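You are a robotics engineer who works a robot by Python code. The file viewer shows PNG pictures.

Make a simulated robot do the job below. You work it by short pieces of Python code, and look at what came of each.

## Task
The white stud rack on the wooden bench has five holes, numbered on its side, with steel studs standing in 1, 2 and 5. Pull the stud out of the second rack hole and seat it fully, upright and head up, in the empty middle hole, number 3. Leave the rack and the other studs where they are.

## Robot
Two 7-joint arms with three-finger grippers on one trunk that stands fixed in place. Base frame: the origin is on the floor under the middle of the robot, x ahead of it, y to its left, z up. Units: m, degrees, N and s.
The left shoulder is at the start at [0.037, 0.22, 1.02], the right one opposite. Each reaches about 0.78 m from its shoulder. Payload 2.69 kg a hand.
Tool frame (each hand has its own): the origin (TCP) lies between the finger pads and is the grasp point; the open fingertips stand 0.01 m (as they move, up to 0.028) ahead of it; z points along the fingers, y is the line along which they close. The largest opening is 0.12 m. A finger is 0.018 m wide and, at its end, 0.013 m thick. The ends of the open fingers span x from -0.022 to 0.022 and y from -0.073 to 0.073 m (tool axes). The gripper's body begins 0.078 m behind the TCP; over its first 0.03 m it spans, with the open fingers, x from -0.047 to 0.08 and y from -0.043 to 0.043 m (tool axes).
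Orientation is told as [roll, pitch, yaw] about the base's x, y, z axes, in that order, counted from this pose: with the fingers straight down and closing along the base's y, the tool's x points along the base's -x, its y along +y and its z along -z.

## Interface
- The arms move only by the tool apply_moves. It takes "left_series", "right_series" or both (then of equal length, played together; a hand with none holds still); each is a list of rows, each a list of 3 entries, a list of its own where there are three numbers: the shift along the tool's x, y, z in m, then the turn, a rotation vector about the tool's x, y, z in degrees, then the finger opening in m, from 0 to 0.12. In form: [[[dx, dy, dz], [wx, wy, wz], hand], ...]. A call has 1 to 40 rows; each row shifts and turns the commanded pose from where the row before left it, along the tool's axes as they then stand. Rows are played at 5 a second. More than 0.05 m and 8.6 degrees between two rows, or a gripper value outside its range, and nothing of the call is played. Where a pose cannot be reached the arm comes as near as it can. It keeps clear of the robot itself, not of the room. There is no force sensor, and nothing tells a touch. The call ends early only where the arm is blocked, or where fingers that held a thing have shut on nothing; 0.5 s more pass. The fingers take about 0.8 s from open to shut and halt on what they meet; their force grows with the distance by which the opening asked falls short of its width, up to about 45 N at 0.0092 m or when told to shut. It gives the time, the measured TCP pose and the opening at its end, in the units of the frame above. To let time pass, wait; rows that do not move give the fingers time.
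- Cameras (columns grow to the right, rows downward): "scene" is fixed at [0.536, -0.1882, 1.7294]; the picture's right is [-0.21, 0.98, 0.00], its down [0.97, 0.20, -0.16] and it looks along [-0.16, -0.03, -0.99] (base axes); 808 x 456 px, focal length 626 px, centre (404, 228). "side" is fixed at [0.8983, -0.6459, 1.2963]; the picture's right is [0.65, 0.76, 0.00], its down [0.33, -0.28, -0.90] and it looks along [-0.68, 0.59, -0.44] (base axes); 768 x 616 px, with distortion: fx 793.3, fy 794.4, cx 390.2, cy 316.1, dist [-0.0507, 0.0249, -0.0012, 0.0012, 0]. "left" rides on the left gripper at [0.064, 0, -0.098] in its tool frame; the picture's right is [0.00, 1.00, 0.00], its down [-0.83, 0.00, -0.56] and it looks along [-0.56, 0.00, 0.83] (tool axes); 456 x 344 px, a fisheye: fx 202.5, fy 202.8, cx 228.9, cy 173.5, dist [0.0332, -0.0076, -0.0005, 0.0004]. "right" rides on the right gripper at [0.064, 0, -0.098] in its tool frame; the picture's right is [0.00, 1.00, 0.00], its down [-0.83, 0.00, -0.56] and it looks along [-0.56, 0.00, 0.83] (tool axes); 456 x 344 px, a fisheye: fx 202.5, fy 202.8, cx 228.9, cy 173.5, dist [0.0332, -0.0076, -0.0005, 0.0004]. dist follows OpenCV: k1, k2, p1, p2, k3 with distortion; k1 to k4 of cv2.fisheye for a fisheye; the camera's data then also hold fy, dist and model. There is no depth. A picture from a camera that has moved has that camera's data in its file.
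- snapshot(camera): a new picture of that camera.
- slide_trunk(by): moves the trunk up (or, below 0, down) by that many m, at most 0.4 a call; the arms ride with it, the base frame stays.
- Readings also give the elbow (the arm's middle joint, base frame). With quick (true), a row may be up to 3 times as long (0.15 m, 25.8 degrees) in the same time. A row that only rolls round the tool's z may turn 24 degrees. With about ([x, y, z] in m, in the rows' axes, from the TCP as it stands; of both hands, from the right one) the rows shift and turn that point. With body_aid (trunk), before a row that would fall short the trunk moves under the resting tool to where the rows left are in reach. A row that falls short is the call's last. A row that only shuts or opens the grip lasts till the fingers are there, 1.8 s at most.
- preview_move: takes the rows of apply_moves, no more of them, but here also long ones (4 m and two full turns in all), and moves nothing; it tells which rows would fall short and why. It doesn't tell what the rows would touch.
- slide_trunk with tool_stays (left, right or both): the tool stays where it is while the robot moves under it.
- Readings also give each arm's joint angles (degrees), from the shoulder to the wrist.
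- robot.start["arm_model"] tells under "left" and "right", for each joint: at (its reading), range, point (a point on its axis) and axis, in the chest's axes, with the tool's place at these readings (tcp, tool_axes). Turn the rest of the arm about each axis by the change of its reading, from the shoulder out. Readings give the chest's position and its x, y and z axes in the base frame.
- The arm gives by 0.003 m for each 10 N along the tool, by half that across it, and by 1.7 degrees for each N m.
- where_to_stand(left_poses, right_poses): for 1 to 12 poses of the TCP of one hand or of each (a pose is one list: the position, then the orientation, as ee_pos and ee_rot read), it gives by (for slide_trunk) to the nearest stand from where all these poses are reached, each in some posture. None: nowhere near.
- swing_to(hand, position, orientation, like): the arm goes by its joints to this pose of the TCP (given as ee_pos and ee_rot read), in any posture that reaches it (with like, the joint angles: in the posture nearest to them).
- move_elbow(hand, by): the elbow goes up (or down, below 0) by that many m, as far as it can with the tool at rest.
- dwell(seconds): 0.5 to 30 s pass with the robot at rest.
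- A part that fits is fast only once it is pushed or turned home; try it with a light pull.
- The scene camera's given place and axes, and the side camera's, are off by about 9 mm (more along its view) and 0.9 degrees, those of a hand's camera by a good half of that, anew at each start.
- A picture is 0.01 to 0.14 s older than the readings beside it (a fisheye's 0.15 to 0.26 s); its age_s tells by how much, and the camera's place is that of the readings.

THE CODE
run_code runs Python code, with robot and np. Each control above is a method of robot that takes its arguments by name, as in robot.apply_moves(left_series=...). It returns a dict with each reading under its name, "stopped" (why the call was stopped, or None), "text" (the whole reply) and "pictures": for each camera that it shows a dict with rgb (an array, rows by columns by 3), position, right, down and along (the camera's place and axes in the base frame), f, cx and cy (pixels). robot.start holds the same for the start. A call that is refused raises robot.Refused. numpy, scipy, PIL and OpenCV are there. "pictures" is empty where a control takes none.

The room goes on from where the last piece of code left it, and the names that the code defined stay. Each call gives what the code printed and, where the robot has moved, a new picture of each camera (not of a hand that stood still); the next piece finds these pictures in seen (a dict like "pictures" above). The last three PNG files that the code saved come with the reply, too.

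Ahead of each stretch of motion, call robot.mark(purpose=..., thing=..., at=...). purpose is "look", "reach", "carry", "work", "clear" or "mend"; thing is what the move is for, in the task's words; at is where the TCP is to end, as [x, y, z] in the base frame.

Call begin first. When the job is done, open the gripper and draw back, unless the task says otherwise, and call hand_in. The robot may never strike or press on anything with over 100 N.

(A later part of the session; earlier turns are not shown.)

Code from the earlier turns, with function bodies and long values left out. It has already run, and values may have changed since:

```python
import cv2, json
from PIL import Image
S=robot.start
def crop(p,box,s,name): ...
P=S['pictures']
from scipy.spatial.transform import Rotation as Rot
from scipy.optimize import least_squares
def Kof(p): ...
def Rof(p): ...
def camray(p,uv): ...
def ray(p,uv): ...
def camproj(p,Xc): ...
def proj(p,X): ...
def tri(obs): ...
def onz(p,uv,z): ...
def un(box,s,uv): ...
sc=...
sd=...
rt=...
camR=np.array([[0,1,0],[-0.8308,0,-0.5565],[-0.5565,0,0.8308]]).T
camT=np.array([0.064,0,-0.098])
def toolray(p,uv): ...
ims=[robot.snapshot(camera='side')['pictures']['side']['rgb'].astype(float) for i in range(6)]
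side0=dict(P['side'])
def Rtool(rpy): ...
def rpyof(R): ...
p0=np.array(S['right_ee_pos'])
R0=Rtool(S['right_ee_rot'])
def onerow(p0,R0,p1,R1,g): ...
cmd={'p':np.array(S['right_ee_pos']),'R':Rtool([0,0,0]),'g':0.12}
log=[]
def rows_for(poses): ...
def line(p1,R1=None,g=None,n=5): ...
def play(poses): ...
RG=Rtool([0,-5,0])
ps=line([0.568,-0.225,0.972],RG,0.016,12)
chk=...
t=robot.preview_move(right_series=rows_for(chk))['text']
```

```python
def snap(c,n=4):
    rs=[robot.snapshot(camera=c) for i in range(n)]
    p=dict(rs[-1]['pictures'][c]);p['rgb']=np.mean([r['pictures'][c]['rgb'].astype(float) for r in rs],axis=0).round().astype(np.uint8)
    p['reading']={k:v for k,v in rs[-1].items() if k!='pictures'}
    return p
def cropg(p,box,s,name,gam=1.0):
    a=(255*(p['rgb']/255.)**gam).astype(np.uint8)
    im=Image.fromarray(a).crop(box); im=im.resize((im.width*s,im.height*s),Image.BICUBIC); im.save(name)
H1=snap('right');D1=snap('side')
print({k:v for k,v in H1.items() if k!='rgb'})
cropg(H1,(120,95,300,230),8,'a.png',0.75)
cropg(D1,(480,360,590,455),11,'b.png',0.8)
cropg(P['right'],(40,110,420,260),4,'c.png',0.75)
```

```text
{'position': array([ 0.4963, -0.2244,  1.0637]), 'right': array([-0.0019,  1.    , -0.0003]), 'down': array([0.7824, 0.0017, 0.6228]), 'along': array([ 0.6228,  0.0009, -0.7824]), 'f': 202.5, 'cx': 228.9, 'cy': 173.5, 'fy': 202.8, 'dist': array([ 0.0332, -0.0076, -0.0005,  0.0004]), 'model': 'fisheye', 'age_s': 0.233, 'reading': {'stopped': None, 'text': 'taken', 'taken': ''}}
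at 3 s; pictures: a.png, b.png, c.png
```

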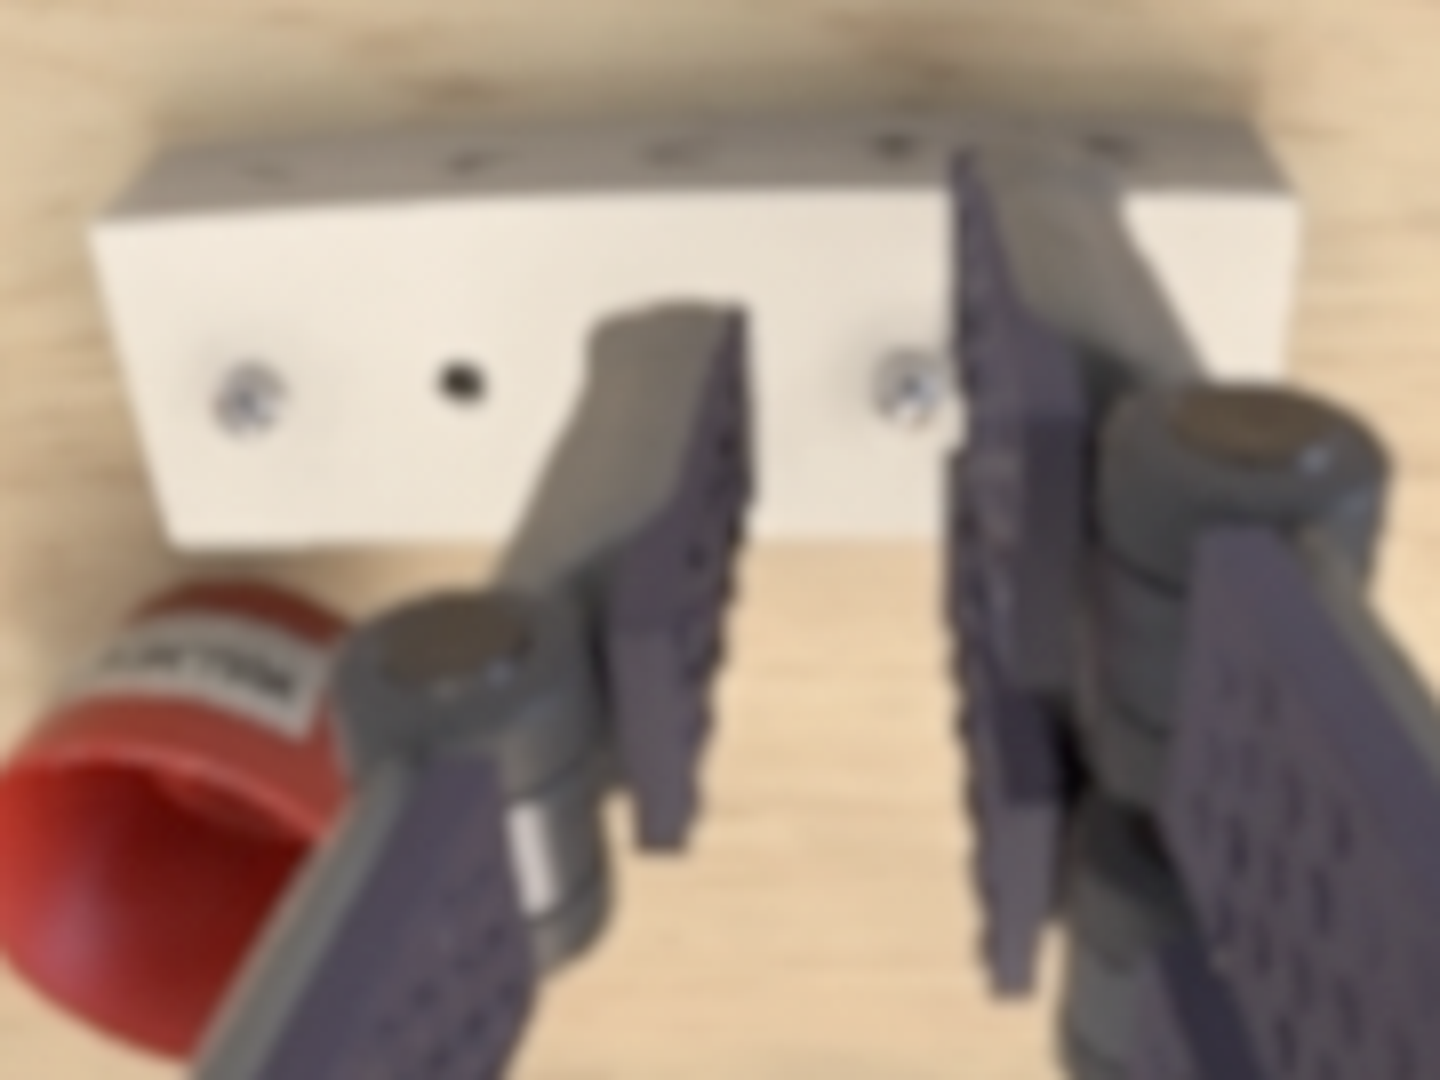

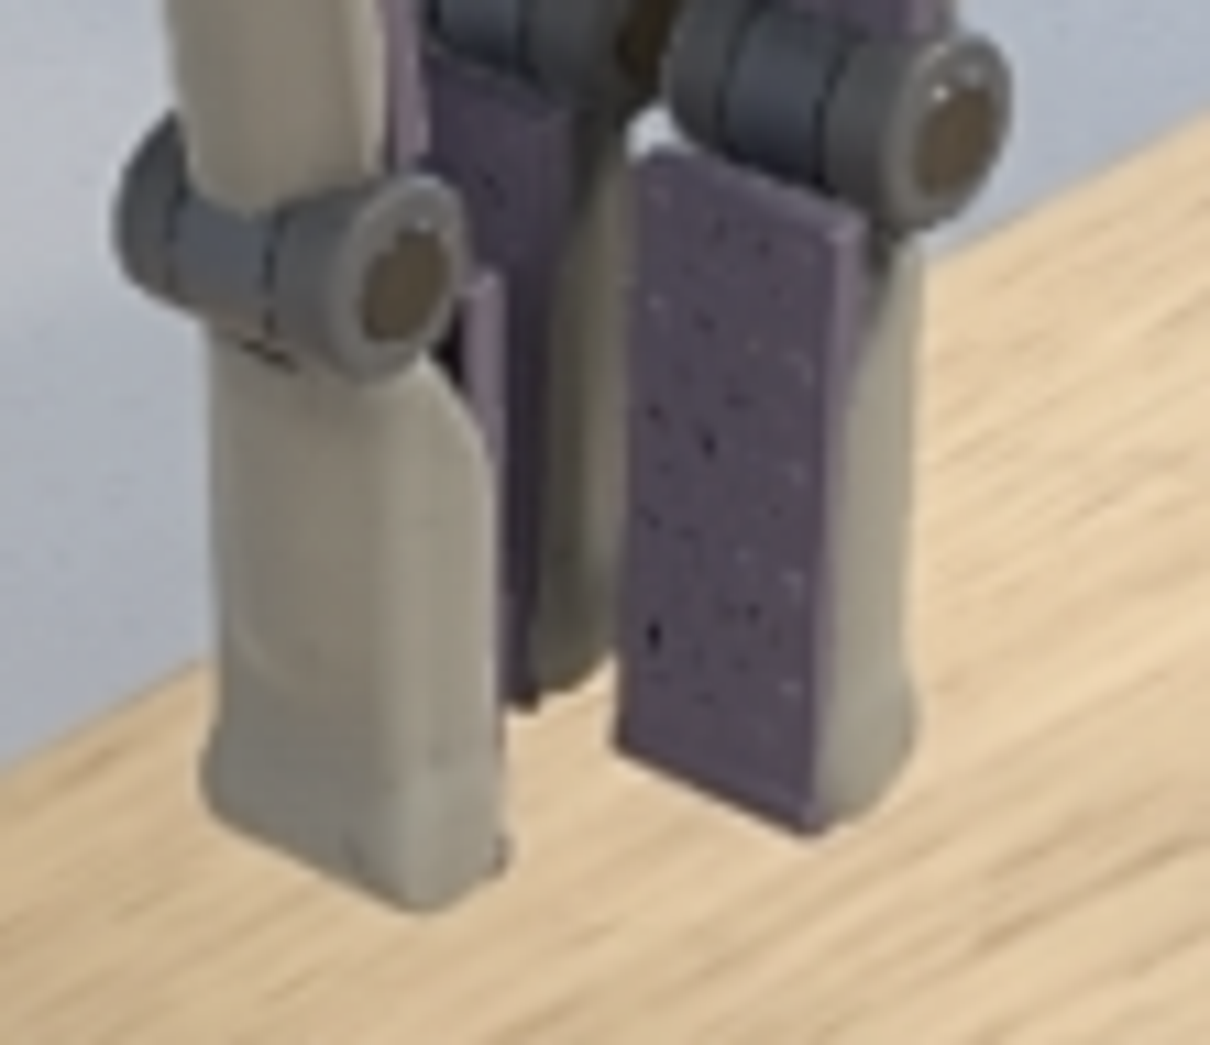

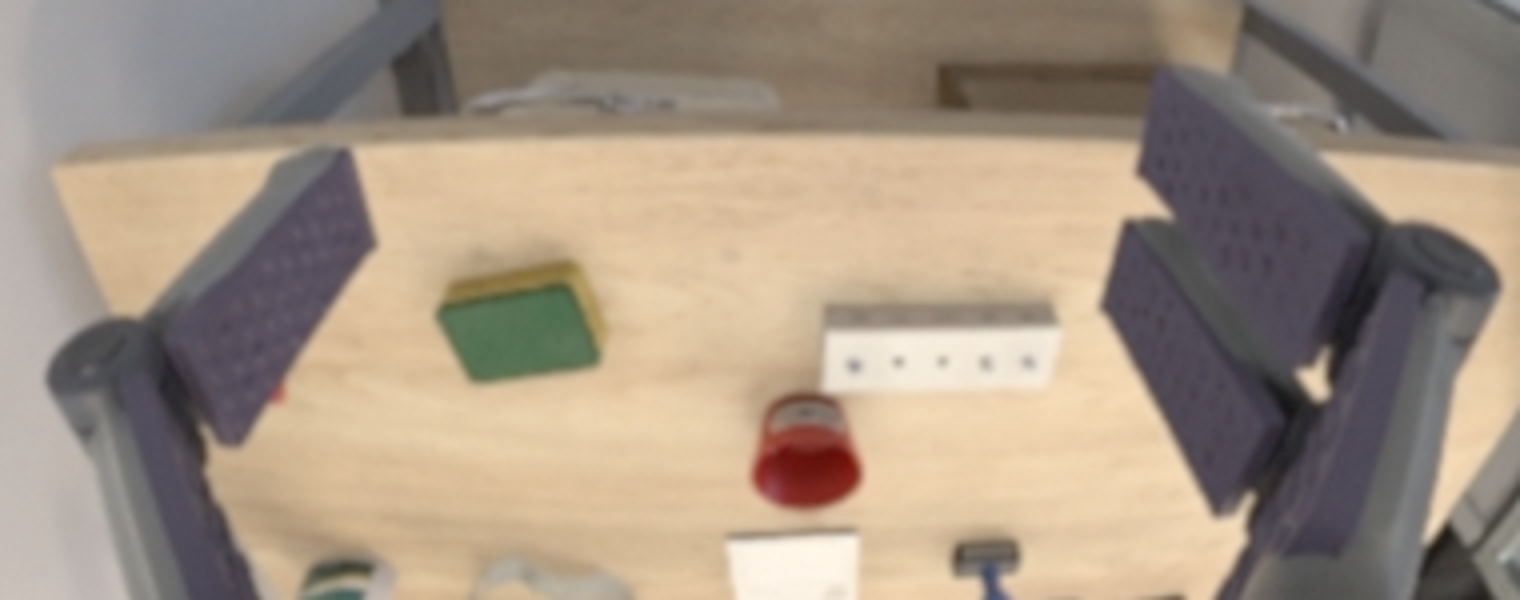

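```python
U_,_,V_=np.linalg.svd(camR);camR=U_@V_
def U(box,s,d): return {k:un(box,s,v) for k,v in d.items()}
def prior_pose(reading,pic,c=None):
    Rc=Rof(pic)@camR.T;pc=pic['position']-Rc@camT
    ps=[np.array(reading['right_ee_pos']),pc];Rs=[Rtool(reading['right_ee_rot']),Rc]
    if c is not None: ps.append(c['p']);Rs.append(c['R'])
    print('poses',np.array(ps),[rpyof(R) for R in Rs])
    return np.mean(ps,axis=0),Rot.from_matrix(Rs).mean().as_matrix(),reading['right_gripper_width']
poses=[prior_pose(S,P['right']),prior_pose(log[0],H1,cmd)]
obs=[('scene',None,sc,0.3),('side',None,{k:v for k,v in sd.items()},0.4),('right',0,rt,0.5),
 ('right',0,U((40,110),4,dict(tn=(350,149),tf=(378,244),an=(1158,68),af=(1136,173),bn=(1126,221),bf=(1101,304),tfB=(238,445),bfB=(1217,514))),0.6),
 ('right',1,U((120,95),8,dict(tn=(746,303),an=(950,148),bn=(946,452),tfB=(686,852),bfB=(990,997),nr=(88,229),nl=(1302,198),fr=(173,550),h4=(461,383),s5=(248,400),s2=(908,390))),0.4),
 ('side',1,U((480,360),11,dict(bn=(612,748),bf=(810,836),bfB=(840,228),bnB=(638,160),af=(524,714),tf=(512,858),tfB=(500,280))),0.5)]
def build():
    names={};x0=[];sig=[]
    def add(n,v,s):
        v=np.atleast_1d(v);names[n]=slice(len(x0),len(x0)+len(v));x0.extend(v);sig.extend(np.broadcast_to(s,v.shape))
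    d=np.pi/180
    for c in ['scene','side']: add(c+'t',np.zeros(3),[.006,.006,.009]);add(c+'r',np.zeros(3),.7*d)
    add('rightt',np.zeros(3),.004);add('rightr',np.zeros(3),.4*d)
    add('rack',[.597,-.249,.887,0],[.02,.02,.02,.1]);add('dim',[.148,.049,.028,.005],[.01,.01,.003,.003])
    add('pad',[.009,.013,.048],[.0005,.0005,.005]);add('ztip',[.010,.027],[.001,.002])
    for i in range(len(poses)): add('p%d'%i,np.zeros(3),.0006);add('r%d'%i,np.zeros(3),.12*d);add('g%d'%i,[0,0],[.0004,.0003])
    return names,np.array(x0,float),np.array(sig,float)
def rv(w): return Rot.from_rotvec(w).as_matrix()
class M:
    def __init__(s,x,names): s.v={k:x[v] for k,v in names.items()}
    def tool(s,i): return poses[i][0]+s.v['p%d'%i],rv(s.v['r%d'%i])@poses[i][1]
    def cam(s,c,i=None):
        p=dict(P[c])
        if c=='right':
            t,R=s.tool(i);pos=t+R@(camT+s.v['rightt']);Rc=R@camR@rv(s.v['rightr'])
        else: Rc=Rof(p);pos=p['position']+Rc@s.v[c+'t'];Rc=Rc@rv(s.v[c+'r'])
        p.update(position=pos,right=Rc[:,0],down=Rc[:,1],along=Rc[:,2]);return p
    def rk(s,X): r=s.v['rack'];return r[:3]+np.array(X)@rv([0,0,r[3]]).T
    def padpt(s,k,i):
        hw,off,ln=s.v['pad'];g=poses[i][2]/2+s.v['g%d'%i][0];z=s.v['ztip'][0 if i==0 else 1]
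        return np.array([{'t':0,'a':off,'b':-off}[k[0]]+(hw if k[1]=='n' else -hw),(-g if k[0]=='t' else g)+s.v['g%d'%i][1],z-(ln if k.endswith('B') else 0)])
    def pt(s,k,i=None):
        L,W,pi,hs=s.v['dim']
        if k[0] in 'hs': return s.rk([0,(3-int(k[1]))*pi,hs if k[0]=='s' else 0])
        if k in('nr','nl','fr','fl'): return s.rk([W/2*(1 if k[0]=='f' else -1),L/2*(1 if k[1]=='l' else -1),0])
        t,R=s.tool(i);return t+R@s.padpt(k,i)
def fit(verbose=True):
    names,x0,sig=build()
    def res(u,show=False):
        m=M(x0+u*sig,names);out=[u]
        for c,i,d,sg in obs:
            e=proj(m.cam(c,i),[m.pt(k,i) for k in d])-np.array(list(d.values()))
            if show: print(c,i,{k:tuple(np.round(v,1).tolist()) for k,v in zip(d,e)})
            w=np.array([[1,.25] if k[0]=='s' else [2,2] if k[0]=='h' else [1,1] for k in d])
            out.append((e*w).ravel()/sg)
        return np.concatenate(out)
    r=least_squares(res,np.zeros(len(x0)));res(r.x,verbose)
    m=M(x0+r.x*sig,names);C=np.linalg.inv(r.jac.T@r.jac)
    m.samples=[M(x0+u*sig,names) for u in np.random.default_rng(0).multivariate_normal(r.x,C,100)]
    if verbose:
        for k,v in m.v.items(): print(k,v*1000)
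    return m
m=fit()
def rel(m,i):
    t,R=m.tool(i);return (m.pt('h2')-(t+R@np.array([-.0065,0,m.v['ztip'][1]])))*1000
print(rel(m,1),np.std([rel(a,1) for a in m.samples],axis=0));print(m.tool(1)[0],rpyof(m.tool(1)[1]))
```

```text
poses [[ 0.328  -0.3642  1.1676]
 [ 0.3298 -0.365   1.1687]] [array([ 0.1,  0. , -0.1]), array([-0.0582, -0.0094,  0.1415])]
poses [[ 0.5695 -0.2256  0.9715]
 [ 0.5681 -0.2243  0.9713]
 [ 0.568  -0.225   0.972 ]] [array([-0. , -4.8, -0.2]), array([-0.0188, -4.7046,  0.1101]), array([ 0., -5.,  0.])]
scene None {'h3': (0.1, 0.0), 'h4': (0.2, -0.0), 's5': (-0.4, 0.2), 's2': (0.0, 0.2), 's1': (-0.2, 0.2), 'nr': (-0.3, -0.1), 'nl': (-0.0, 0.3), 'fl': (-0.1, -0.3), 'fr': (-0.2, 0.2)}
side None {'h3': (-0.0, 0.1), 'h4': (0.1, 0.3), 's5': (0.2, 1.5), 's2': (-0.1, 1.4), 's1': (0.1, 1.0), 'nr': (-0.1, -1.0), 'nl': (-0.1, -0.2), 'fl': (0.1, -0.3), 'fr': (0.1, -0.3)}
right 0 {'h3': (0.0, -0.0), 'h4': (0.2, 0.1), 's5': (0.1, 0.4), 's2': (-0.0, 0.2), 's1': (0.0, 0.2), 'nr': (-0.0, 0.8), 'nl': (-0.1, 0.5), 'fl': (-0.7, -0.5), 'fr': (0.2, 0.0)}
right 0 {'tn': (-0.1, 0.1), 'tf': (-0.9, -0.3), 'an': (0.5, -0.5), 'af': (0.3, -1.0), 'bn': (-0.2, -0.8), 'bf': (0.2, -0.0), 'tfB': (1.1, 1.0), 'bfB': (-1.3, 0.7)}
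right 1 {'tn': (-1.2, 0.4), 'an': (1.1, 0.5), 'bn': (0.9, -0.6), 'tfB': (1.2, -0.1), 'bfB': (-1.8, -0.1), 'nr': (-0.5, -0.1), 'nl': (-0.0, -0.2), 'fr': (-0.0, -0.3), 'h4': (0.1, -0.0), 's5': (-0.4, 0.8), 's2': (0.1, 0.1)}
side 1 {'bn': (0.8, 0.1), 'bf': (0.1, 0.1), 'bfB': (-0.9, 0.9), 'bnB': (-0.4, -0.0), 'af': (0.1, -0.8), 'tf': (-1.1, 0.7), 'tfB': (0.9, -1.2)}
scenet [ 2.2911  1.2854 -6.0469]
scener [-2.3704 -1.6138 -8.813 ]
sidet [ 0.3116 -3.2288 10.0525]
sider [-7.4934  2.0923  1.5178]
rightt [-6.9386  2.2129  3.1107]
rightr [11.3585 -1.4521  3.8143]
rack [ 599.365  -247.1273  886.6852    3.0146]
dim [147.8087  48.4897  27.8261   4.0594]
pad [ 8.493  12.8768 46.7239]
ztip [ 9.673  27.4145]
p0 [0.5735 0.2845 0.4096]
r0 [ 1.0994 -3.1027  0.3508]
g0 [0.7693 0.1321]
p1 [-0.5484 -0.3498 -0.4434]
r1 [-0.9671  1.5715 -0.622 ]
g1 [ 1.073  -0.1609]
[ 22.5434   6.0522 -57.6816] [0.3263 0.3293 0.483 ]
[ 0.568  -0.2253  0.9711] [-0.062  -4.7449 -0.0609]
at 3 s; pictures: none, as the robot has not moved
```

```python
_build=build
def build():
    names,x0,sig=_build();n=len(x0);k=len(poses)
    names['toe']=slice(n,n+k)
    return names,np.r_[x0,np.full(k,.001)],np.r_[sig,np.full(k,.001)]
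def padpt(s,k,i):
    hw,off,ln=s.v['pad'];B=k.endswith('B');g=poses[i][2]/2+s.v['g%d'%i][0]+(s.v['toe'][i] if B else 0);z=s.v['ztip'][0 if i==0 else 1]
    return np.array([{'t':0,'a':off,'b':-off}[k[0]]+(hw if k[1]=='n' else -hw),(-g if k[0]=='t' else g)+s.v['g%d'%i][1],z-(ln if B else 0)])
M.padpt=padpt
m=fit();d=rel(m,1);print(d)
tgt=cmd['p']+d/1000+[0,0,0.015];print(tgt)
robot.mark(purpose='reach',thing='stud in rack hole 2',at=tgt.tolist())
r=play(line(tgt,n=6))
H2=snap('right');D2=snap('side')
poses.append(prior_pose(r,H2,cmd))
cropg(H2,(85,110,295,240),7,'a.png',0.75)
cropg(D2,(495,430,615,545),10,'b.png',0.8)
```

```text
scene None {'h3': (0.1, 0.0), 'h4': (0.2, -0.0), 's5': (-0.4, 0.2), 's2': (0.0, 0.2), 's1': (-0.2, 0.2), 'nr': (-0.3, -0.1), 'nl': (-0.0, 0.3), 'fl': (-0.1, -0.3), 'fr': (-0.2, 0.2)}
side None {'h3': (-0.0, 0.1), 'h4': (0.1, 0.3), 's5': (0.2, 1.4), 's2': (-0.0, 1.3), 's1': (0.1, 1.0), 'nr': (-0.2, -0.9), 'nl': (-0.1, -0.1), 'fl': (0.2, -0.4), 'fr': (0.1, -0.4)}
right 0 {'h3': (0.0, -0.1), 'h4': (0.2, 0.0), 's5': (0.1, 0.4), 's2': (-0.0, 0.1), 's1': (0.0, 0.2), 'nr': (-0.0, 0.7), 'nl': (-0.0, 0.5), 'fl': (-0.7, -0.6), 'fr': (0.2, -0.1)}
right 0 {'tn': (0.4, -0.1), 'tf': (-0.1, 0.1), 'an': (0.4, -0.4), 'af': (-0.1, -0.2), 'bn': (-0.5, -0.5), 'bf': (-0.3, 0.6), 'tfB': (0.1, 0.3), 'bfB': (-0.1, 0.3)}
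right 1 {'tn': (0.3, 0.4), 'an': (0.2, 0.4), 'bn': (0.0, -0.5), 'tfB': (-0.2, 0.0), 'bfB': (-0.0, -0.1), 'nr': (-0.5, 0.0), 'nl': (-0.1, -0.1), 'fr': (0.1, -0.4), 'h4': (0.0, -0.0), 's5': (-0.3, 0.8), 's2': (-0.0, 0.1)}
side 1 {'bn': (-0.0, 0.1), 'bf': (-0.2, 0.2), 'bfB': (0.0, 0.9), 'bnB': (-0.0, -0.2), 'af': (-0.4, -0.6), 'tf': (-0.2, 0.0), 'tfB': (0.1, -0.4)}
scenet [ 2.2016  1.2614 -6.772 ]
scener [ -2.587   -2.4507 -10.914 ]
sidet [ 2.0264 -0.681   9.438 ]
sider [-3.144  -0.0229  2.4777]
rightt [-5.8085  2.2228  3.1694]
rightr [ 4.7565 -2.3699  1.8921]
rack [ 599.8886 -247.4389  887.3       5.3358]
dim [147.8407  48.5247  27.8306   4.0791]
pad [ 8.7617 12.9886 46.0323]
ztip [ 9.7207 27.2584]
p0 [0.269  0.2591 0.1339]
r0 [ 0.6821 -1.1354  0.6278]
g0 [0.6765 0.0896]
p1 [-0.2663 -0.3276 -0.1497]
r1 [-0.9147  0.7125 -0.6906]
g1 [ 0.3006 -0.1192]
toe [1.8779 1.7095]
[ 22.7103   5.7216 -57.5236]
[ 0.5907 -0.2193  0.9295]
t: 4.4
left_ee_pos: [0.2812, -0.0049, 1.1357]
left_ee_rot: [-0.1, -0.1, 0.0]
left_gripper_width: 0.1202
left_joint angles: [169.7, 8.5, 82.1, 77.9, -32.4, -103.4, 72.4]
left_elbow: [0.1885, 0.2342, 1.2692]
right_ee_pos: [0.5915, -0.2191, 0.9282]
right_ee_rot: [0.0, -5.0, -0.2]
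right_gripper_width: 0.0156
right_joint angles: [135.8, -12.6, -45.6, 36.2, 46.5, -85.7, -13.5]
right_elbow: [0.3048, -0.1749, 1.1259]
right joints allow a turn about the tool's z of: [190.0, -170.0]
trunk travel left (down, up): [-0.386, 0.052]
chest position: [0.019, 0.0001, 1.0274]
chest axes: [[0.9385, 0.0, -0.3453], [0.0, 1.0, 0.0], [0.3453, 0.0, 0.9385]]
cmd [ 0.5907 -0.2193  0.9295] [ 0. -5.  0.] 0.016 stopped None
poses [[ 0.5915 -0.2191  0.9282]
 [ 0.5917 -0.2196  0.9285]
 [ 0.5907 -0.2193  0.9295]] [array([ 0. , -5. , -0.2]), array([ 0.076 , -4.8353,  0.1392]), array([ 0., -5.,  0.])]
at 4 s; pictures: scene, right, side, a.png, b.png
```

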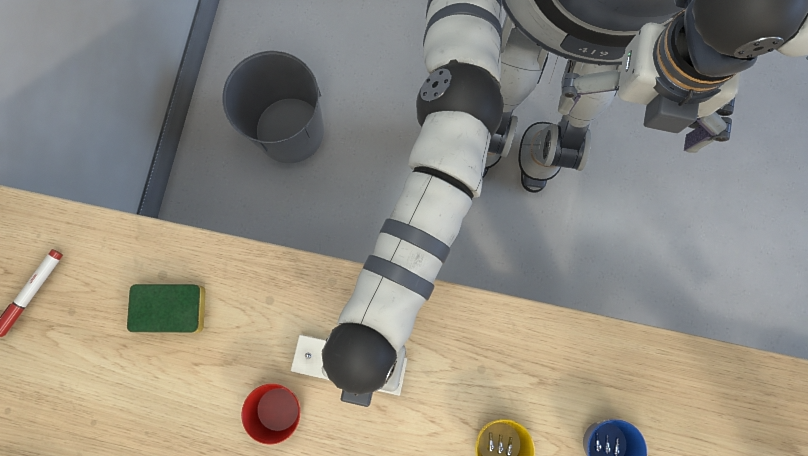

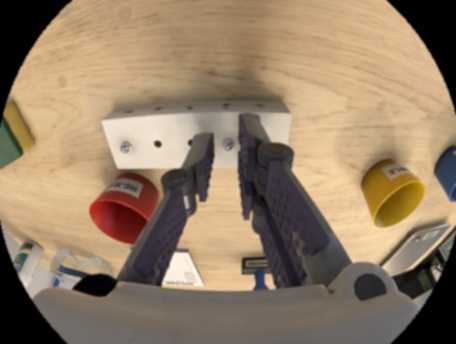

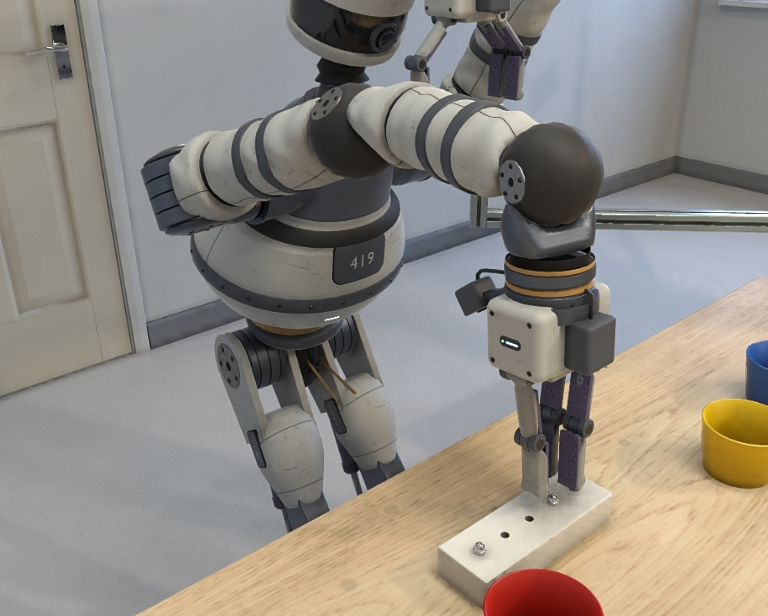

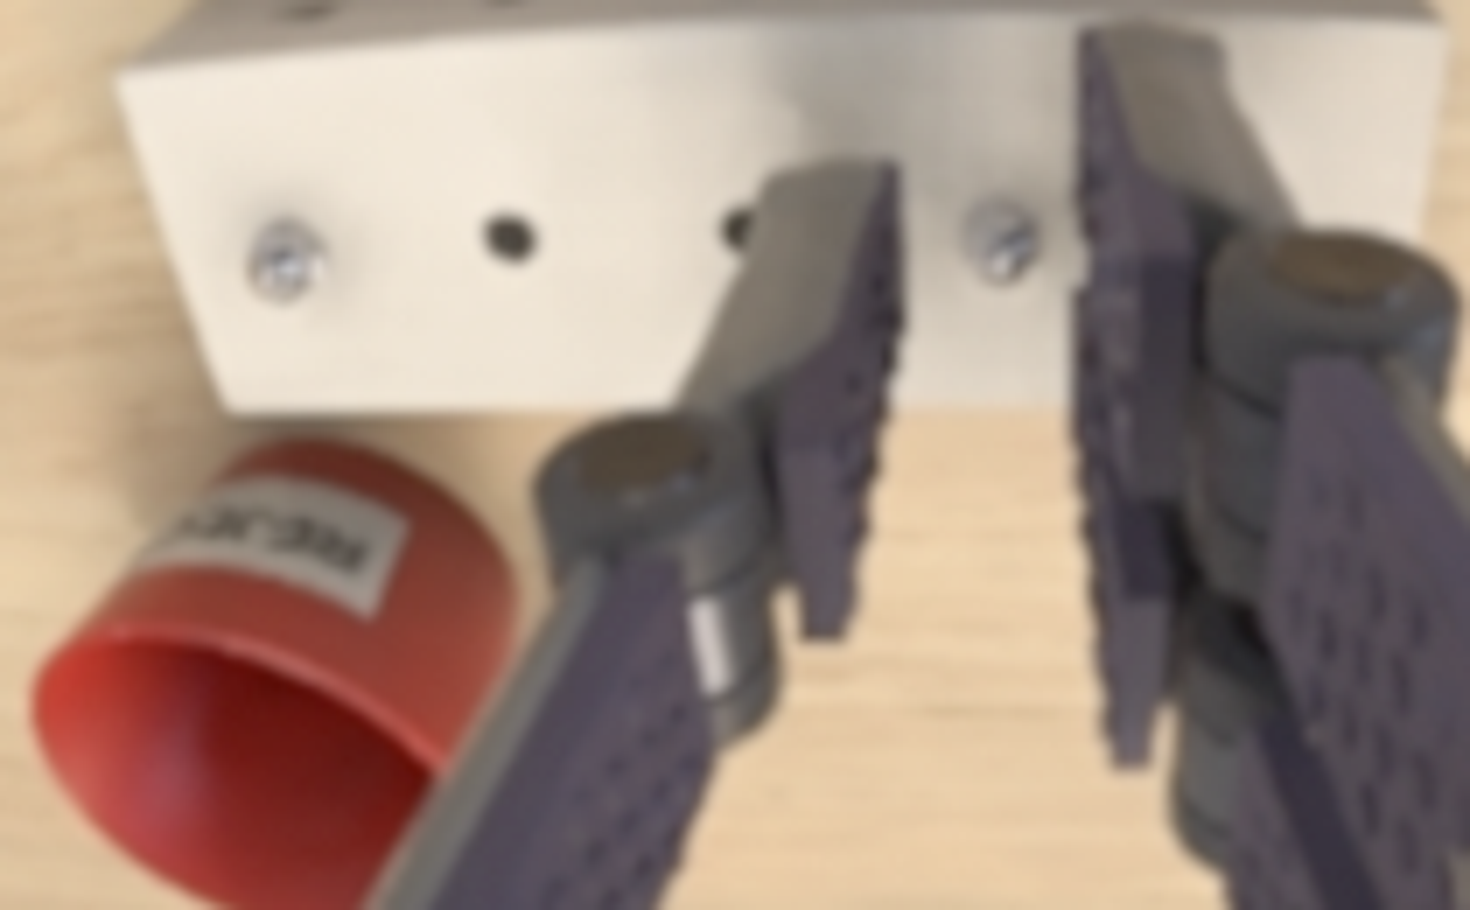

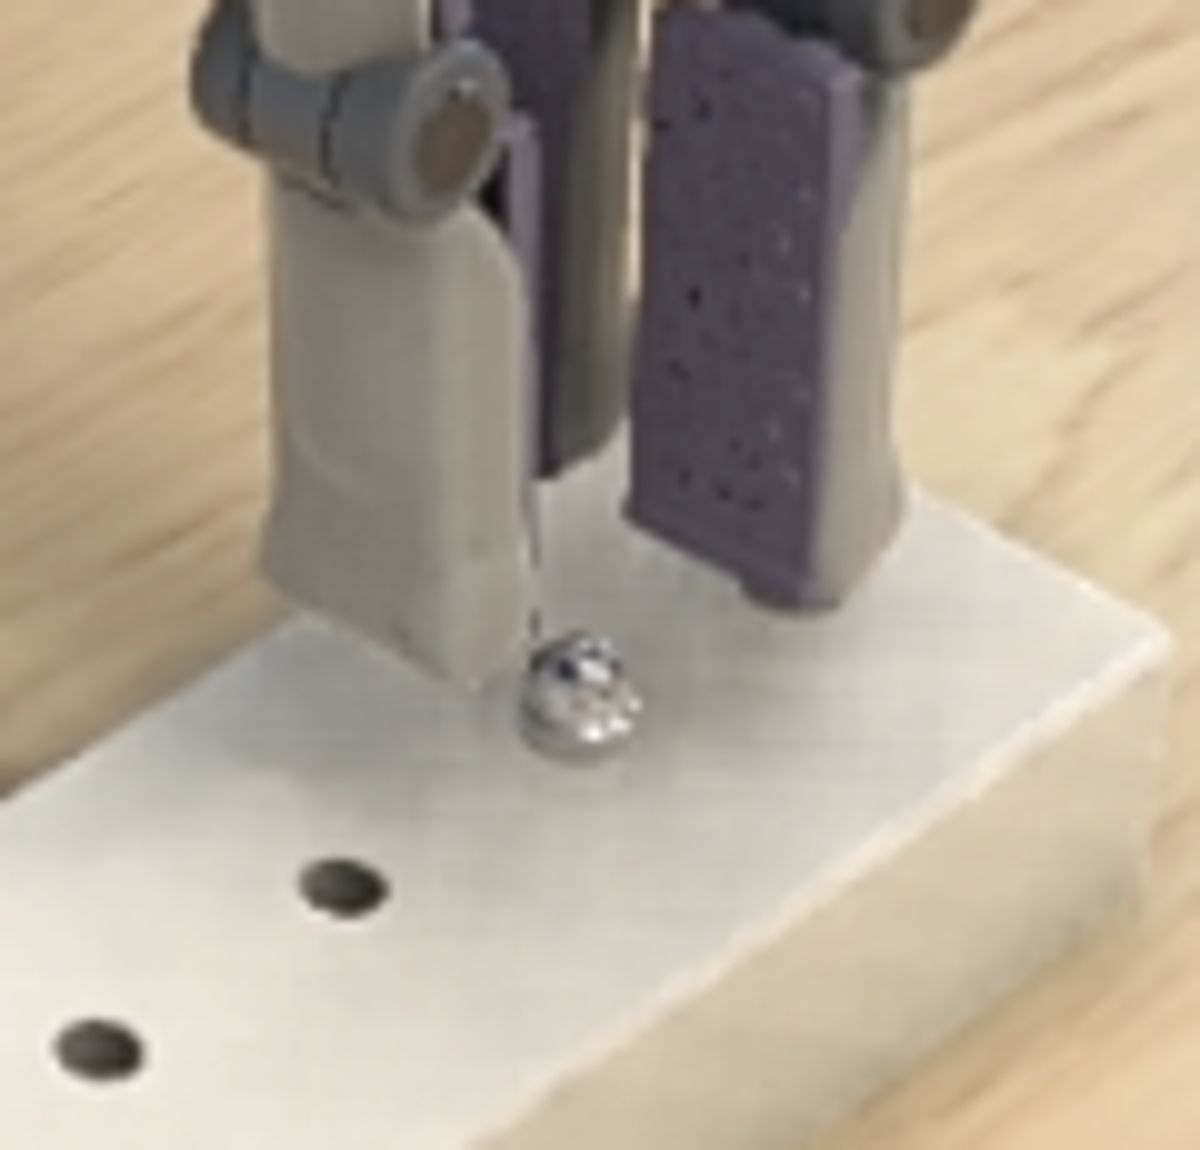

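```python
padH={k:v for k,v in obs[4][2].items() if k[0] in 'tab'}
obs.append(('right',2,{**padH,**U((85,110),7,dict(nr=(115,73),nl=(1449,24),fr=(228,414),h4=(510,239),s5=(287,262),s2=(1002,243)))},0.4))
obs.append(('side',2,U((495,430),10,dict(bn=(622,517),bfB=(838,78),af=(548,482),tfB=(536,122))),0.5))
m=fit();print(rel(m,2),np.std([rel(a,2) for a in m.samples],axis=0));print(m.tool(2)[0],rpyof(m.tool(2)[1]))
def rectify(pic,cam,O,ex,ey,w,h):
    u,v=np.meshgrid(np.arange(w),np.arange(h));X=O+u[...,None]*ex+v[...,None]*ey
    uv=proj(cam,X.reshape(-1,3)).reshape(h,w,2).astype(np.float32)
    return cv2.remap(pic['rgb'],uv[...,0],uv[...,1],cv2.INTER_CUBIC)
a=np.vstack([rectify(H,m.cam('right',i),m.pt('nl'),np.array([0,-.00015,0]),np.array([0,0,-.00015]),990,200) for H,i in[(H1,1),(H2,2)]])
Image.fromarray(np.clip((a.astype(float)-50)*2.5,0,255).astype(np.uint8)).save('a.png')
cropg(H2,(110,132,170,162),20,'b.png',1)
```

```text
scene None {'h3': (0.1, 0.0), 'h4': (0.2, -0.0), 's5': (-0.4, 0.2), 's2': (0.1, 0.2), 's1': (-0.2, 0.1), 'nr': (-0.3, -0.2), 'nl': (-0.0, 0.2), 'fl': (-0.1, -0.3), 'fr': (-0.2, 0.2)}
side None {'h3': (0.0, 0.1), 'h4': (0.1, 0.3), 's5': (0.2, 2.0), 's2': (-0.1, 1.9), 's1': (0.1, 1.6), 'nr': (-0.1, -0.9), 'nl': (-0.0, -0.1), 'fl': (0.2, -0.4), 'fr': (0.1, -0.5)}
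right 0 {'h3': (0.0, -0.1), 'h4': (0.2, 0.0), 's5': (0.2, 0.2), 's2': (-0.1, 0.0), 's1': (-0.1, 0.0), 'nr': (0.1, 0.7), 'nl': (-0.2, 0.5), 'fl': (-0.8, -0.5), 'fr': (0.3, -0.1)}
right 0 {'tn': (0.5, -0.2), 'tf': (0.0, 0.3), 'an': (0.3, -0.5), 'af': (-0.2, -0.0), 'bn': (-0.6, -0.6), 'bf': (-0.4, 0.9), 'tfB': (0.1, 0.3), 'bfB': (-0.1, 0.3)}
right 1 {'tn': (0.3, 0.4), 'an': (0.2, 0.3), 'bn': (-0.0, -0.5), 'tfB': (-0.1, -0.0), 'bfB': (-0.1, -0.1), 'nr': (-0.1, 0.1), 'nl': (-0.8, 0.0), 'fr': (0.4, -0.4), 'h4': (0.2, -0.0), 's5': (0.1, 0.6), 's2': (-0.3, -0.1)}
side 1 {'bn': (-0.0, 0.1), 'bf': (0.1, 0.4), 'bfB': (0.1, 0.8), 'bnB': (-0.2, -0.4), 'af': (-0.3, -0.5), 'tf': (-0.0, 0.3), 'tfB': (-0.1, -0.4)}
right 2 {'tn': (0.3, 0.4), 'an': (0.2, 0.3), 'bn': (0.0, -0.5), 'tfB': (-0.1, -0.0), 'bfB': (-0.2, -0.1), 'nr': (-0.8, 0.3), 'nl': (0.5, -0.0), 'fr': (0.0, 0.2), 'h4': (-0.0, -0.2), 's5': (-0.6, 0.3), 's2': (0.3, -0.1)}
side 2 {'bn': (0.1, -0.0), 'bfB': (0.2, 0.3), 'af': (-0.9, -0.7), 'tfB': (-0.2, -0.4)}
scenet [ 2.3835  1.4094 -5.2582]
scener [ -3.1557  -1.7994 -10.5636]
sidet [ 4.5151 -0.5999  8.7095]
sider [-3.5452 -2.8882  4.4422]
rightt [-5.4847  2.273   2.1072]
rightr [ 7.0729 -2.2274  2.0376]
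rack [ 600.0682 -246.6992  886.1421    4.8339]
dim [147.7291  48.618   27.8165   3.539 ]
pad [ 8.9277 13.1086 46.3637]
ztip [ 9.6998 27.4817]
p0 [0.3146 0.338  0.1064]
r0 [ 0.8593 -1.2065  0.754 ]
g0 [1.1309 0.1474]
p1 [ 0.0106  0.3675 -0.9627]
r1 [0.7956 0.3327 0.3537]
g1 [ 0.353  -0.0853]
p2 [-0.3413 -0.7932  0.8477]
r2 [-2.3686  0.6822 -1.0197]
g2 [ 0.3783 -0.0976]
toe [1.9945 1.7391 1.6803]
[  0.1344   1.2981 -16.6205] [0.1894 0.2172 0.2911]
[ 0.591  -0.2201  0.9296] [-0.111  -4.9061 -0.067 ]
at 4 s; pictures: a.png, b.png
```

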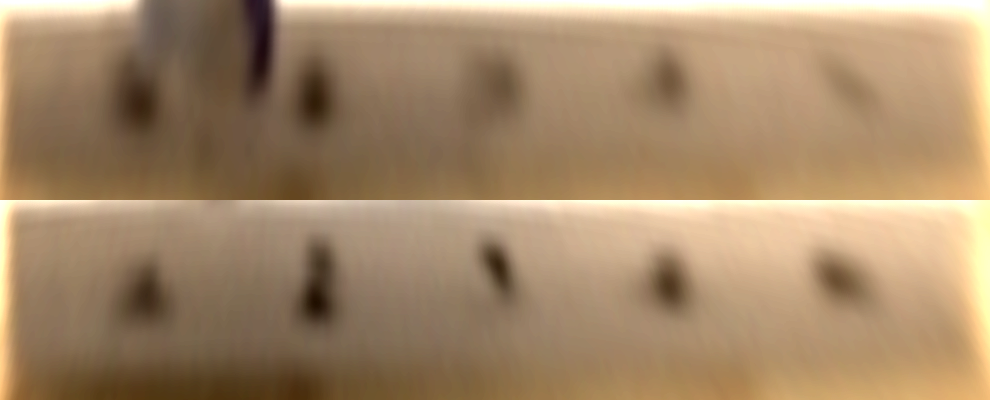

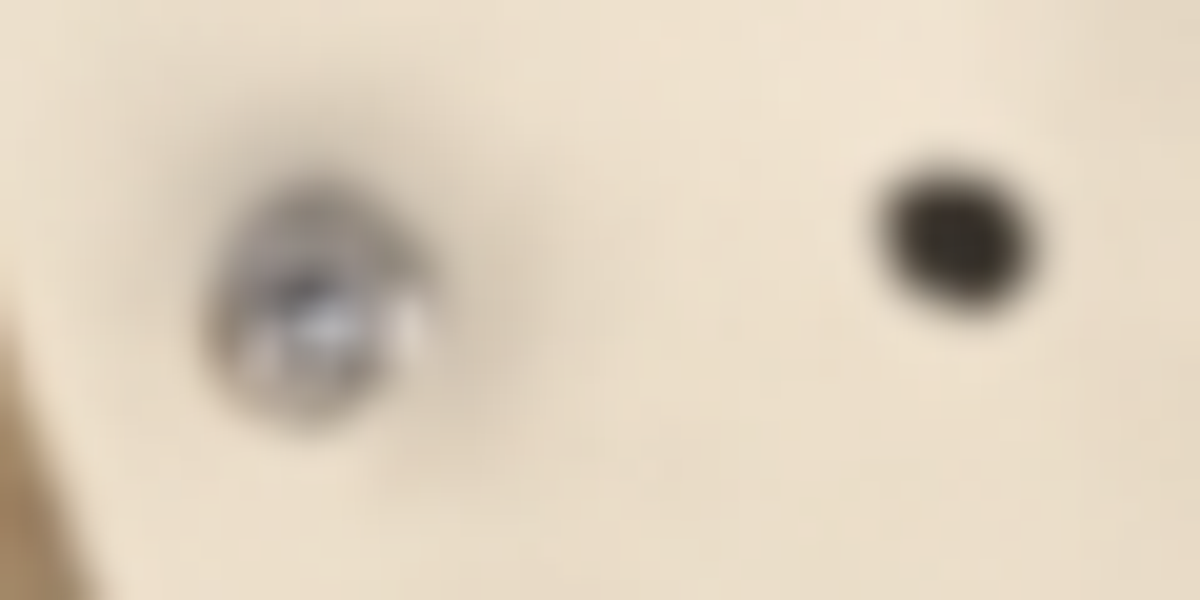

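```python
for uv in [(80,745),(1104,428)]:
    c=m.cam('side');d=ray(c,un((425,450),6,uv));X=m.pt('nr' if uv[0]<200 else 'fl')
    s=np.dot(X[:2]-c['position'][:2],d[:2])/np.dot(d[:2],d[:2]);print(c['position']+s*d)
zb=0.860
O=np.array([0.46,-0.47,zb]);ex=np.array([0,.001,0]);ey=np.array([.001,0,0])
ims=[rectify(pic,m.cam(c,i),O,ex,ey,480,300) for pic,c,i in [(P['scene'],'scene',None),(side0,'side',None),(H1,'right',1),(H2,'right',2)]]
def hp(a,s1=1.0,s2=5):
    g=np.log(a.astype(np.float32).mean(axis=2)+10);return cv2.GaussianBlur(g,(0,0),s1)-cv2.GaussianBlur(g,(0,0),s2)
Image.fromarray(np.vstack([np.hstack(ims[:2]),np.hstack(ims[2:])])).resize((1440,900),Image.BICUBIC).save('a.png')
hs=[np.clip(128+hp(a)*2500,0,255).astype(np.uint8) for a in ims]
Image.fromarray(np.vstack([np.hstack(hs[:2]),np.hstack(hs[2:])])).resize((1440,900),Image.BICUBIC).save('b.png')
```

```text
[ 0.5766 -0.3202  0.8589]
[ 0.6245 -0.1724  0.8574]
at 4 s; pictures: a.png, b.png
```

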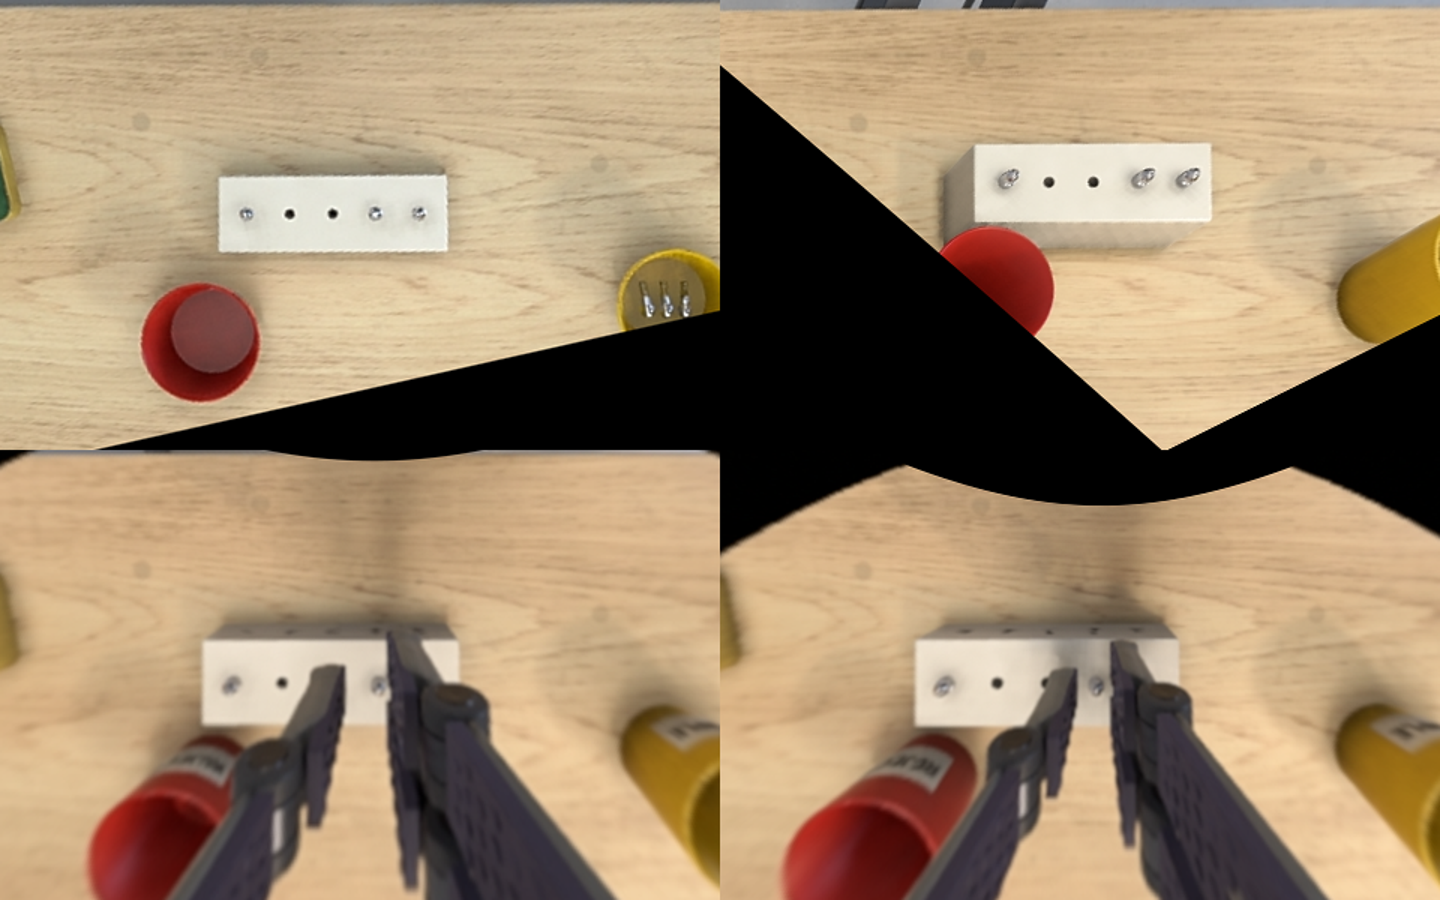

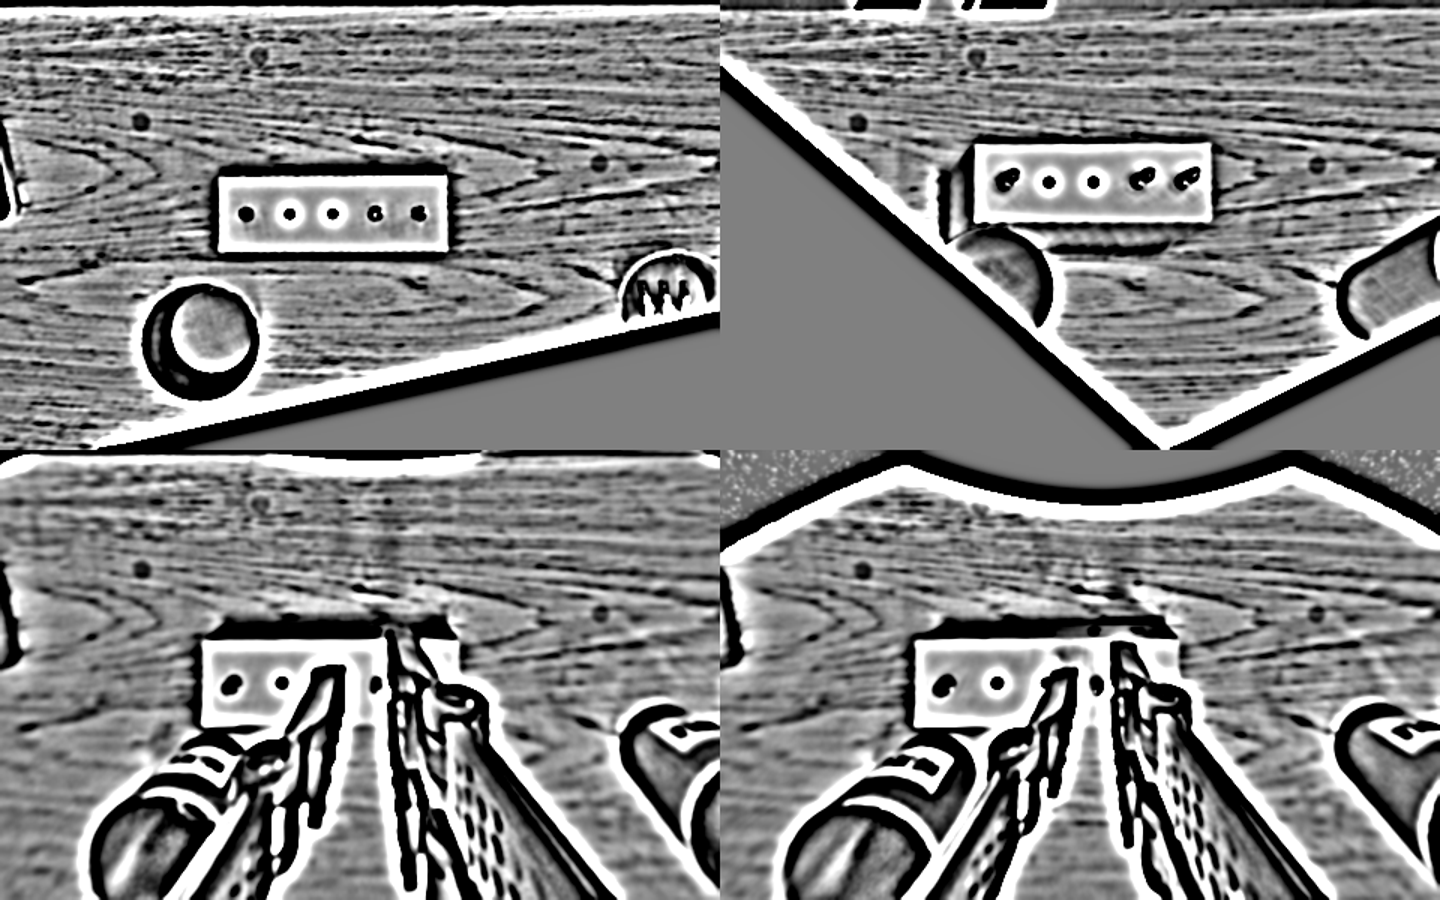

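```python
pics={('scene',None):P['scene'],('side',None):side0,('right',1):H1,('right',2):H2}
def prep(key,m,zb):
    a=rectify(pics[key],m.cam(*key),np.array([0.46,-0.47,zb]),ex,ey,480,300)
    f=a.astype(float)+1;rg=f[...,0]/f[...,1];bg=f[...,2]/f[...,1]
    h=hp(a,1.2,4)
    ok=(f.mean(axis=2)>90)&(rg>1.04)&(rg<1.35)&(bg>.62)&(bg<.87)&(abs(h)<.09)
    ok=cv2.morphologyEx(ok.astype(np.uint8),cv2.MORPH_CLOSE,np.ones((3,3)))
    return h,cv2.erode(ok,np.ones((13,13)))
def onzs(p,uv,z):
    d=camray(p,uv)@Rof(p).T;return p['position']+d*((z-p['position'][2])/d[:,2])[:,None]
def match(ka,kb,m,zb,hw=12,sr=5):
    A,ma=prep(ka,m,zb);B,mb=prep(kb,m,zb);o=[]
    for y in range(20,280,12):
        for x in range(20,460,12):
            sl=np.s_[y-hw:y+hw+1,x-hw:x+hw+1]
            if not(ma[sl].all() and mb[sl].all()): continue
            c=cv2.matchTemplate(B[y-hw-sr:y+hw+sr+1,x-hw-sr:x+hw+sr+1],A[sl],cv2.TM_CCOEFF_NORMED)
            j,i=np.unravel_index(c.argmax(),c.shape)
            if c[j,i]<.78 or min(i,j)==0 or max(i,j)==2*sr: continue
            g=np.array([c[j,i+1]-c[j,i-1],c[j+1,i]-c[j-1,i]])/2;hxy=(c[j+1,i+1]+c[j-1,i-1]-c[j+1,i-1]-c[j-1,i+1])/4
            Hh=np.array([[c[j,i+1]+c[j,i-1]-2*c[j,i],hxy],[hxy,c[j+1,i]+c[j-1,i]-2*c[j,i]]]);s=-np.linalg.solve(Hh,g)
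            if abs(s).max()>1: continue
            o.append([x,y,x+i-sr+s[0],y+j-sr+s[1]])
    o=np.array(o);O=np.array([0.46,-0.47,zb])
    return (ka,kb,proj(m.cam(*ka),O+o[:,:1]*ex+o[:,1:2]*ey),proj(m.cam(*kb),O+o[:,2:3]*ex+o[:,3:]*ey))
_build2=build
def build():
    names,x0,sig=_build2();n=len(x0);names['zb']=slice(n,n+1)
    return names,np.r_[x0,.858],np.r_[sig,.01]
def fit(verbose=True):
    names,x0,sig=build()
    def res(u,show=False):
        m=M(x0+u*sig,names);out=[u]
        for c,i,d,sg in obs:
            e=proj(m.cam(c,i),[m.pt(k,i) for k in d])-np.array(list(d.values()))
            if show: print(c,i,{k:tuple(np.round(v,1).tolist()) for k,v in zip(d,e)})
            w=np.array([[1,.15] if k[0]=='s' else [3,3] if k[0]=='h' else [1,1] for k in d])
            out.append((e*w).ravel()/sg)
        for ka,kb,ua,ub in tex:
            e=(onzs(m.cam(*ka),ua,m.v['zb'][0])-onzs(m.cam(*kb),ub,m.v['zb'][0]))[:,:2]
            if show: print(ka,kb,len(e),np.sqrt((e**2).mean(axis=0))*1000)
            e=(e/[.0003,.0007]).ravel();out.append(e/(1+e**2/4)**.25)
        return np.concatenate(out)
    r=least_squares(res,np.zeros(len(x0)));res(r.x,verbose)
    m=M(x0+r.x*sig,names);C=np.linalg.inv(r.jac.T@r.jac)
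    m.samples=[M(x0+u*sig,names) for u in np.random.default_rng(0).multivariate_normal(r.x,C,100)]
    if verbose:
        for k,v in m.v.items(): print(k,v*1000)
    return m
ks=list(pics);zb=.858
for it in range(2):
    tex=[match(ks[a],ks[b],m,zb) for a in range(4) for b in range(a+1,4)]
    m=fit(it==1);zb=m.v['zb'][0]
print(rel(m,2),np.std([rel(a,2) for a in m.samples],axis=0))
for i in (1,2): print(m.tool(i)[0],rpyof(m.tool(i)[1]))
def fk(r):
    a=S['arm_model']['right'];p=np.array(a['tcp']);R=np.array(a['tool_axes']).T
    for j in range(6,-1,-1):
        Q=rv(np.array(a['axis'][j])*np.radians(r['right_joint angles'][j]-a['at'][j]));c=np.array(a['point'][j]);p=c+Q@(p-c);R=Q@R
    C=np.array(r['chest axes']).T;return np.array(r['chest position'])+C@p,rpyof(C@R)
for r in [S]+log: print('fk',fk(r))
```

```text
scene None {'h3': (0.0, 0.1), 'h4': (0.1, 0.1), 's5': (-0.4, 0.3), 's2': (-0.0, 0.1), 's1': (-0.3, 0.0), 'nr': (-0.3, 0.0), 'nl': (-0.2, 0.1), 'fl': (-0.2, -0.4), 'fr': (-0.2, 0.5)}
side None {'h3': (-0.0, -0.0), 'h4': (-0.0, 0.2), 's5': (-0.1, 2.6), 's2': (-0.2, 2.2), 's1': (0.1, 1.8), 'nr': (-0.3, -0.9), 'nl': (-0.2, -0.3), 'fl': (0.3, -0.7), 'fr': (0.2, -0.5)}
right 0 {'h3': (-0.0, -0.0), 'h4': (0.2, 0.0), 's5': (0.1, 0.1), 's2': (-0.2, -0.1), 's1': (-0.2, -0.1), 'nr': (0.1, 0.7), 'nl': (-0.2, 0.5), 'fl': (-0.9, -0.5), 'fr': (0.3, -0.1)}
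right 0 {'tn': (0.5, -0.2), 'tf': (0.0, 0.4), 'an': (0.3, -0.5), 'af': (-0.2, 0.2), 'bn': (-0.6, -0.6), 'bf': (-0.4, 1.0), 'tfB': (0.1, 0.1), 'bfB': (-0.1, 0.1)}
right 1 {'tn': (0.5, 0.4), 'an': (0.4, 0.4), 'bn': (0.2, -0.4), 'tfB': (-0.0, 0.1), 'bfB': (0.1, -0.1), 'nr': (-0.2, -0.2), 'nl': (-0.0, 0.2), 'fr': (0.2, -0.4), 'h4': (0.1, -0.0), 's5': (0.1, 0.2), 's2': (0.1, -0.2)}
side 1 {'bn': (-0.0, 1.0), 'bf': (0.3, 1.3), 'bfB': (0.4, 1.9), 'bnB': (-0.2, 0.7), 'af': (-0.2, 0.4), 'tf': (0.1, 1.2), 'tfB': (0.1, 0.7)}
right 2 {'tn': (0.3, 0.4), 'an': (0.1, 0.4), 'bn': (-0.1, -0.4), 'tfB': (-0.2, 0.1), 'bfB': (-0.3, -0.1), 'nr': (-0.6, 0.2), 'nl': (0.0, 0.3), 'fr': (0.2, -0.0), 'h4': (-0.0, -0.2), 's5': (-0.3, -0.2), 's2': (0.1, -0.3)}
side 2 {'bn': (-0.5, -1.7), 'bfB': (-0.4, -1.3), 'af': (-1.3, -2.2), 'tfB': (-0.8, -1.9)}
('scene', None) ('side', None) 232 [0.0504 0.1295]
('scene', None) ('right', 1) 322 [0.0984 0.252 ]
('scene', None) ('right', 2) 233 [0.0907 0.2614]
('side', None) ('right', 1) 198 [0.0701 0.2203]
('side', None) ('right', 2) 124 [0.0972 0.2007]
('right', 1) ('right', 2) 240 [0.0721 0.1868]
scenet [ 6.034   5.0308 -6.3361]
scener [ 1.037  -4.9268 -5.3286]
sidet [ 3.7679  0.6503 10.2623]
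sider [-1.6433 -0.52    7.2874]
rightt [-5.4341  2.2908  2.3147]
rightr [ 6.2541 -2.5276  1.5957]
rack [ 600.035  -246.7759  886.3576    2.9112]
dim [147.6297  48.6657  27.8527   2.9813]
pad [ 8.9855 13.0823 46.052 ]
ztip [ 9.6861 27.2911]
p0 [0.2903 0.4109 0.0786]
r0 [ 1.1137 -1.0303  0.9031]
g0 [1.0617 0.1224]
p1 [ 0.5846  0.207  -1.8483]
r1 [-1.6663  2.185   0.3084]
g1 [ 0.3604 -0.0068]
p2 [-0.9138 -0.7437  1.7739]
r2 [-0.729  -1.3058 -0.5934]
g2 [ 0.3053 -0.1595]
toe [2.1388 1.7674 1.7416]
zb [858.6626]
[  0.6903   1.1606 -17.5386] [0.1153 0.2043 0.1944]
[ 0.5691 -0.2248  0.9697] [-0.1021 -4.7097 -0.0043]
[ 0.5904 -0.2201  0.9305] [-0.0166 -5.0199 -0.0506]
fk (array([ 0.3289, -0.3642,  1.1681]), array([-0.0364, -0.0275, -0.0376]))
fk (array([ 0.5685, -0.2246,  0.9718]), array([ 0.0406, -4.7225, -0.1461]))
fk (array([ 0.5912, -0.2198,  0.9296]), array([ 0.1054, -4.8775, -0.1821]))
at 4 s; pictures: none, as the robot has not moved
```

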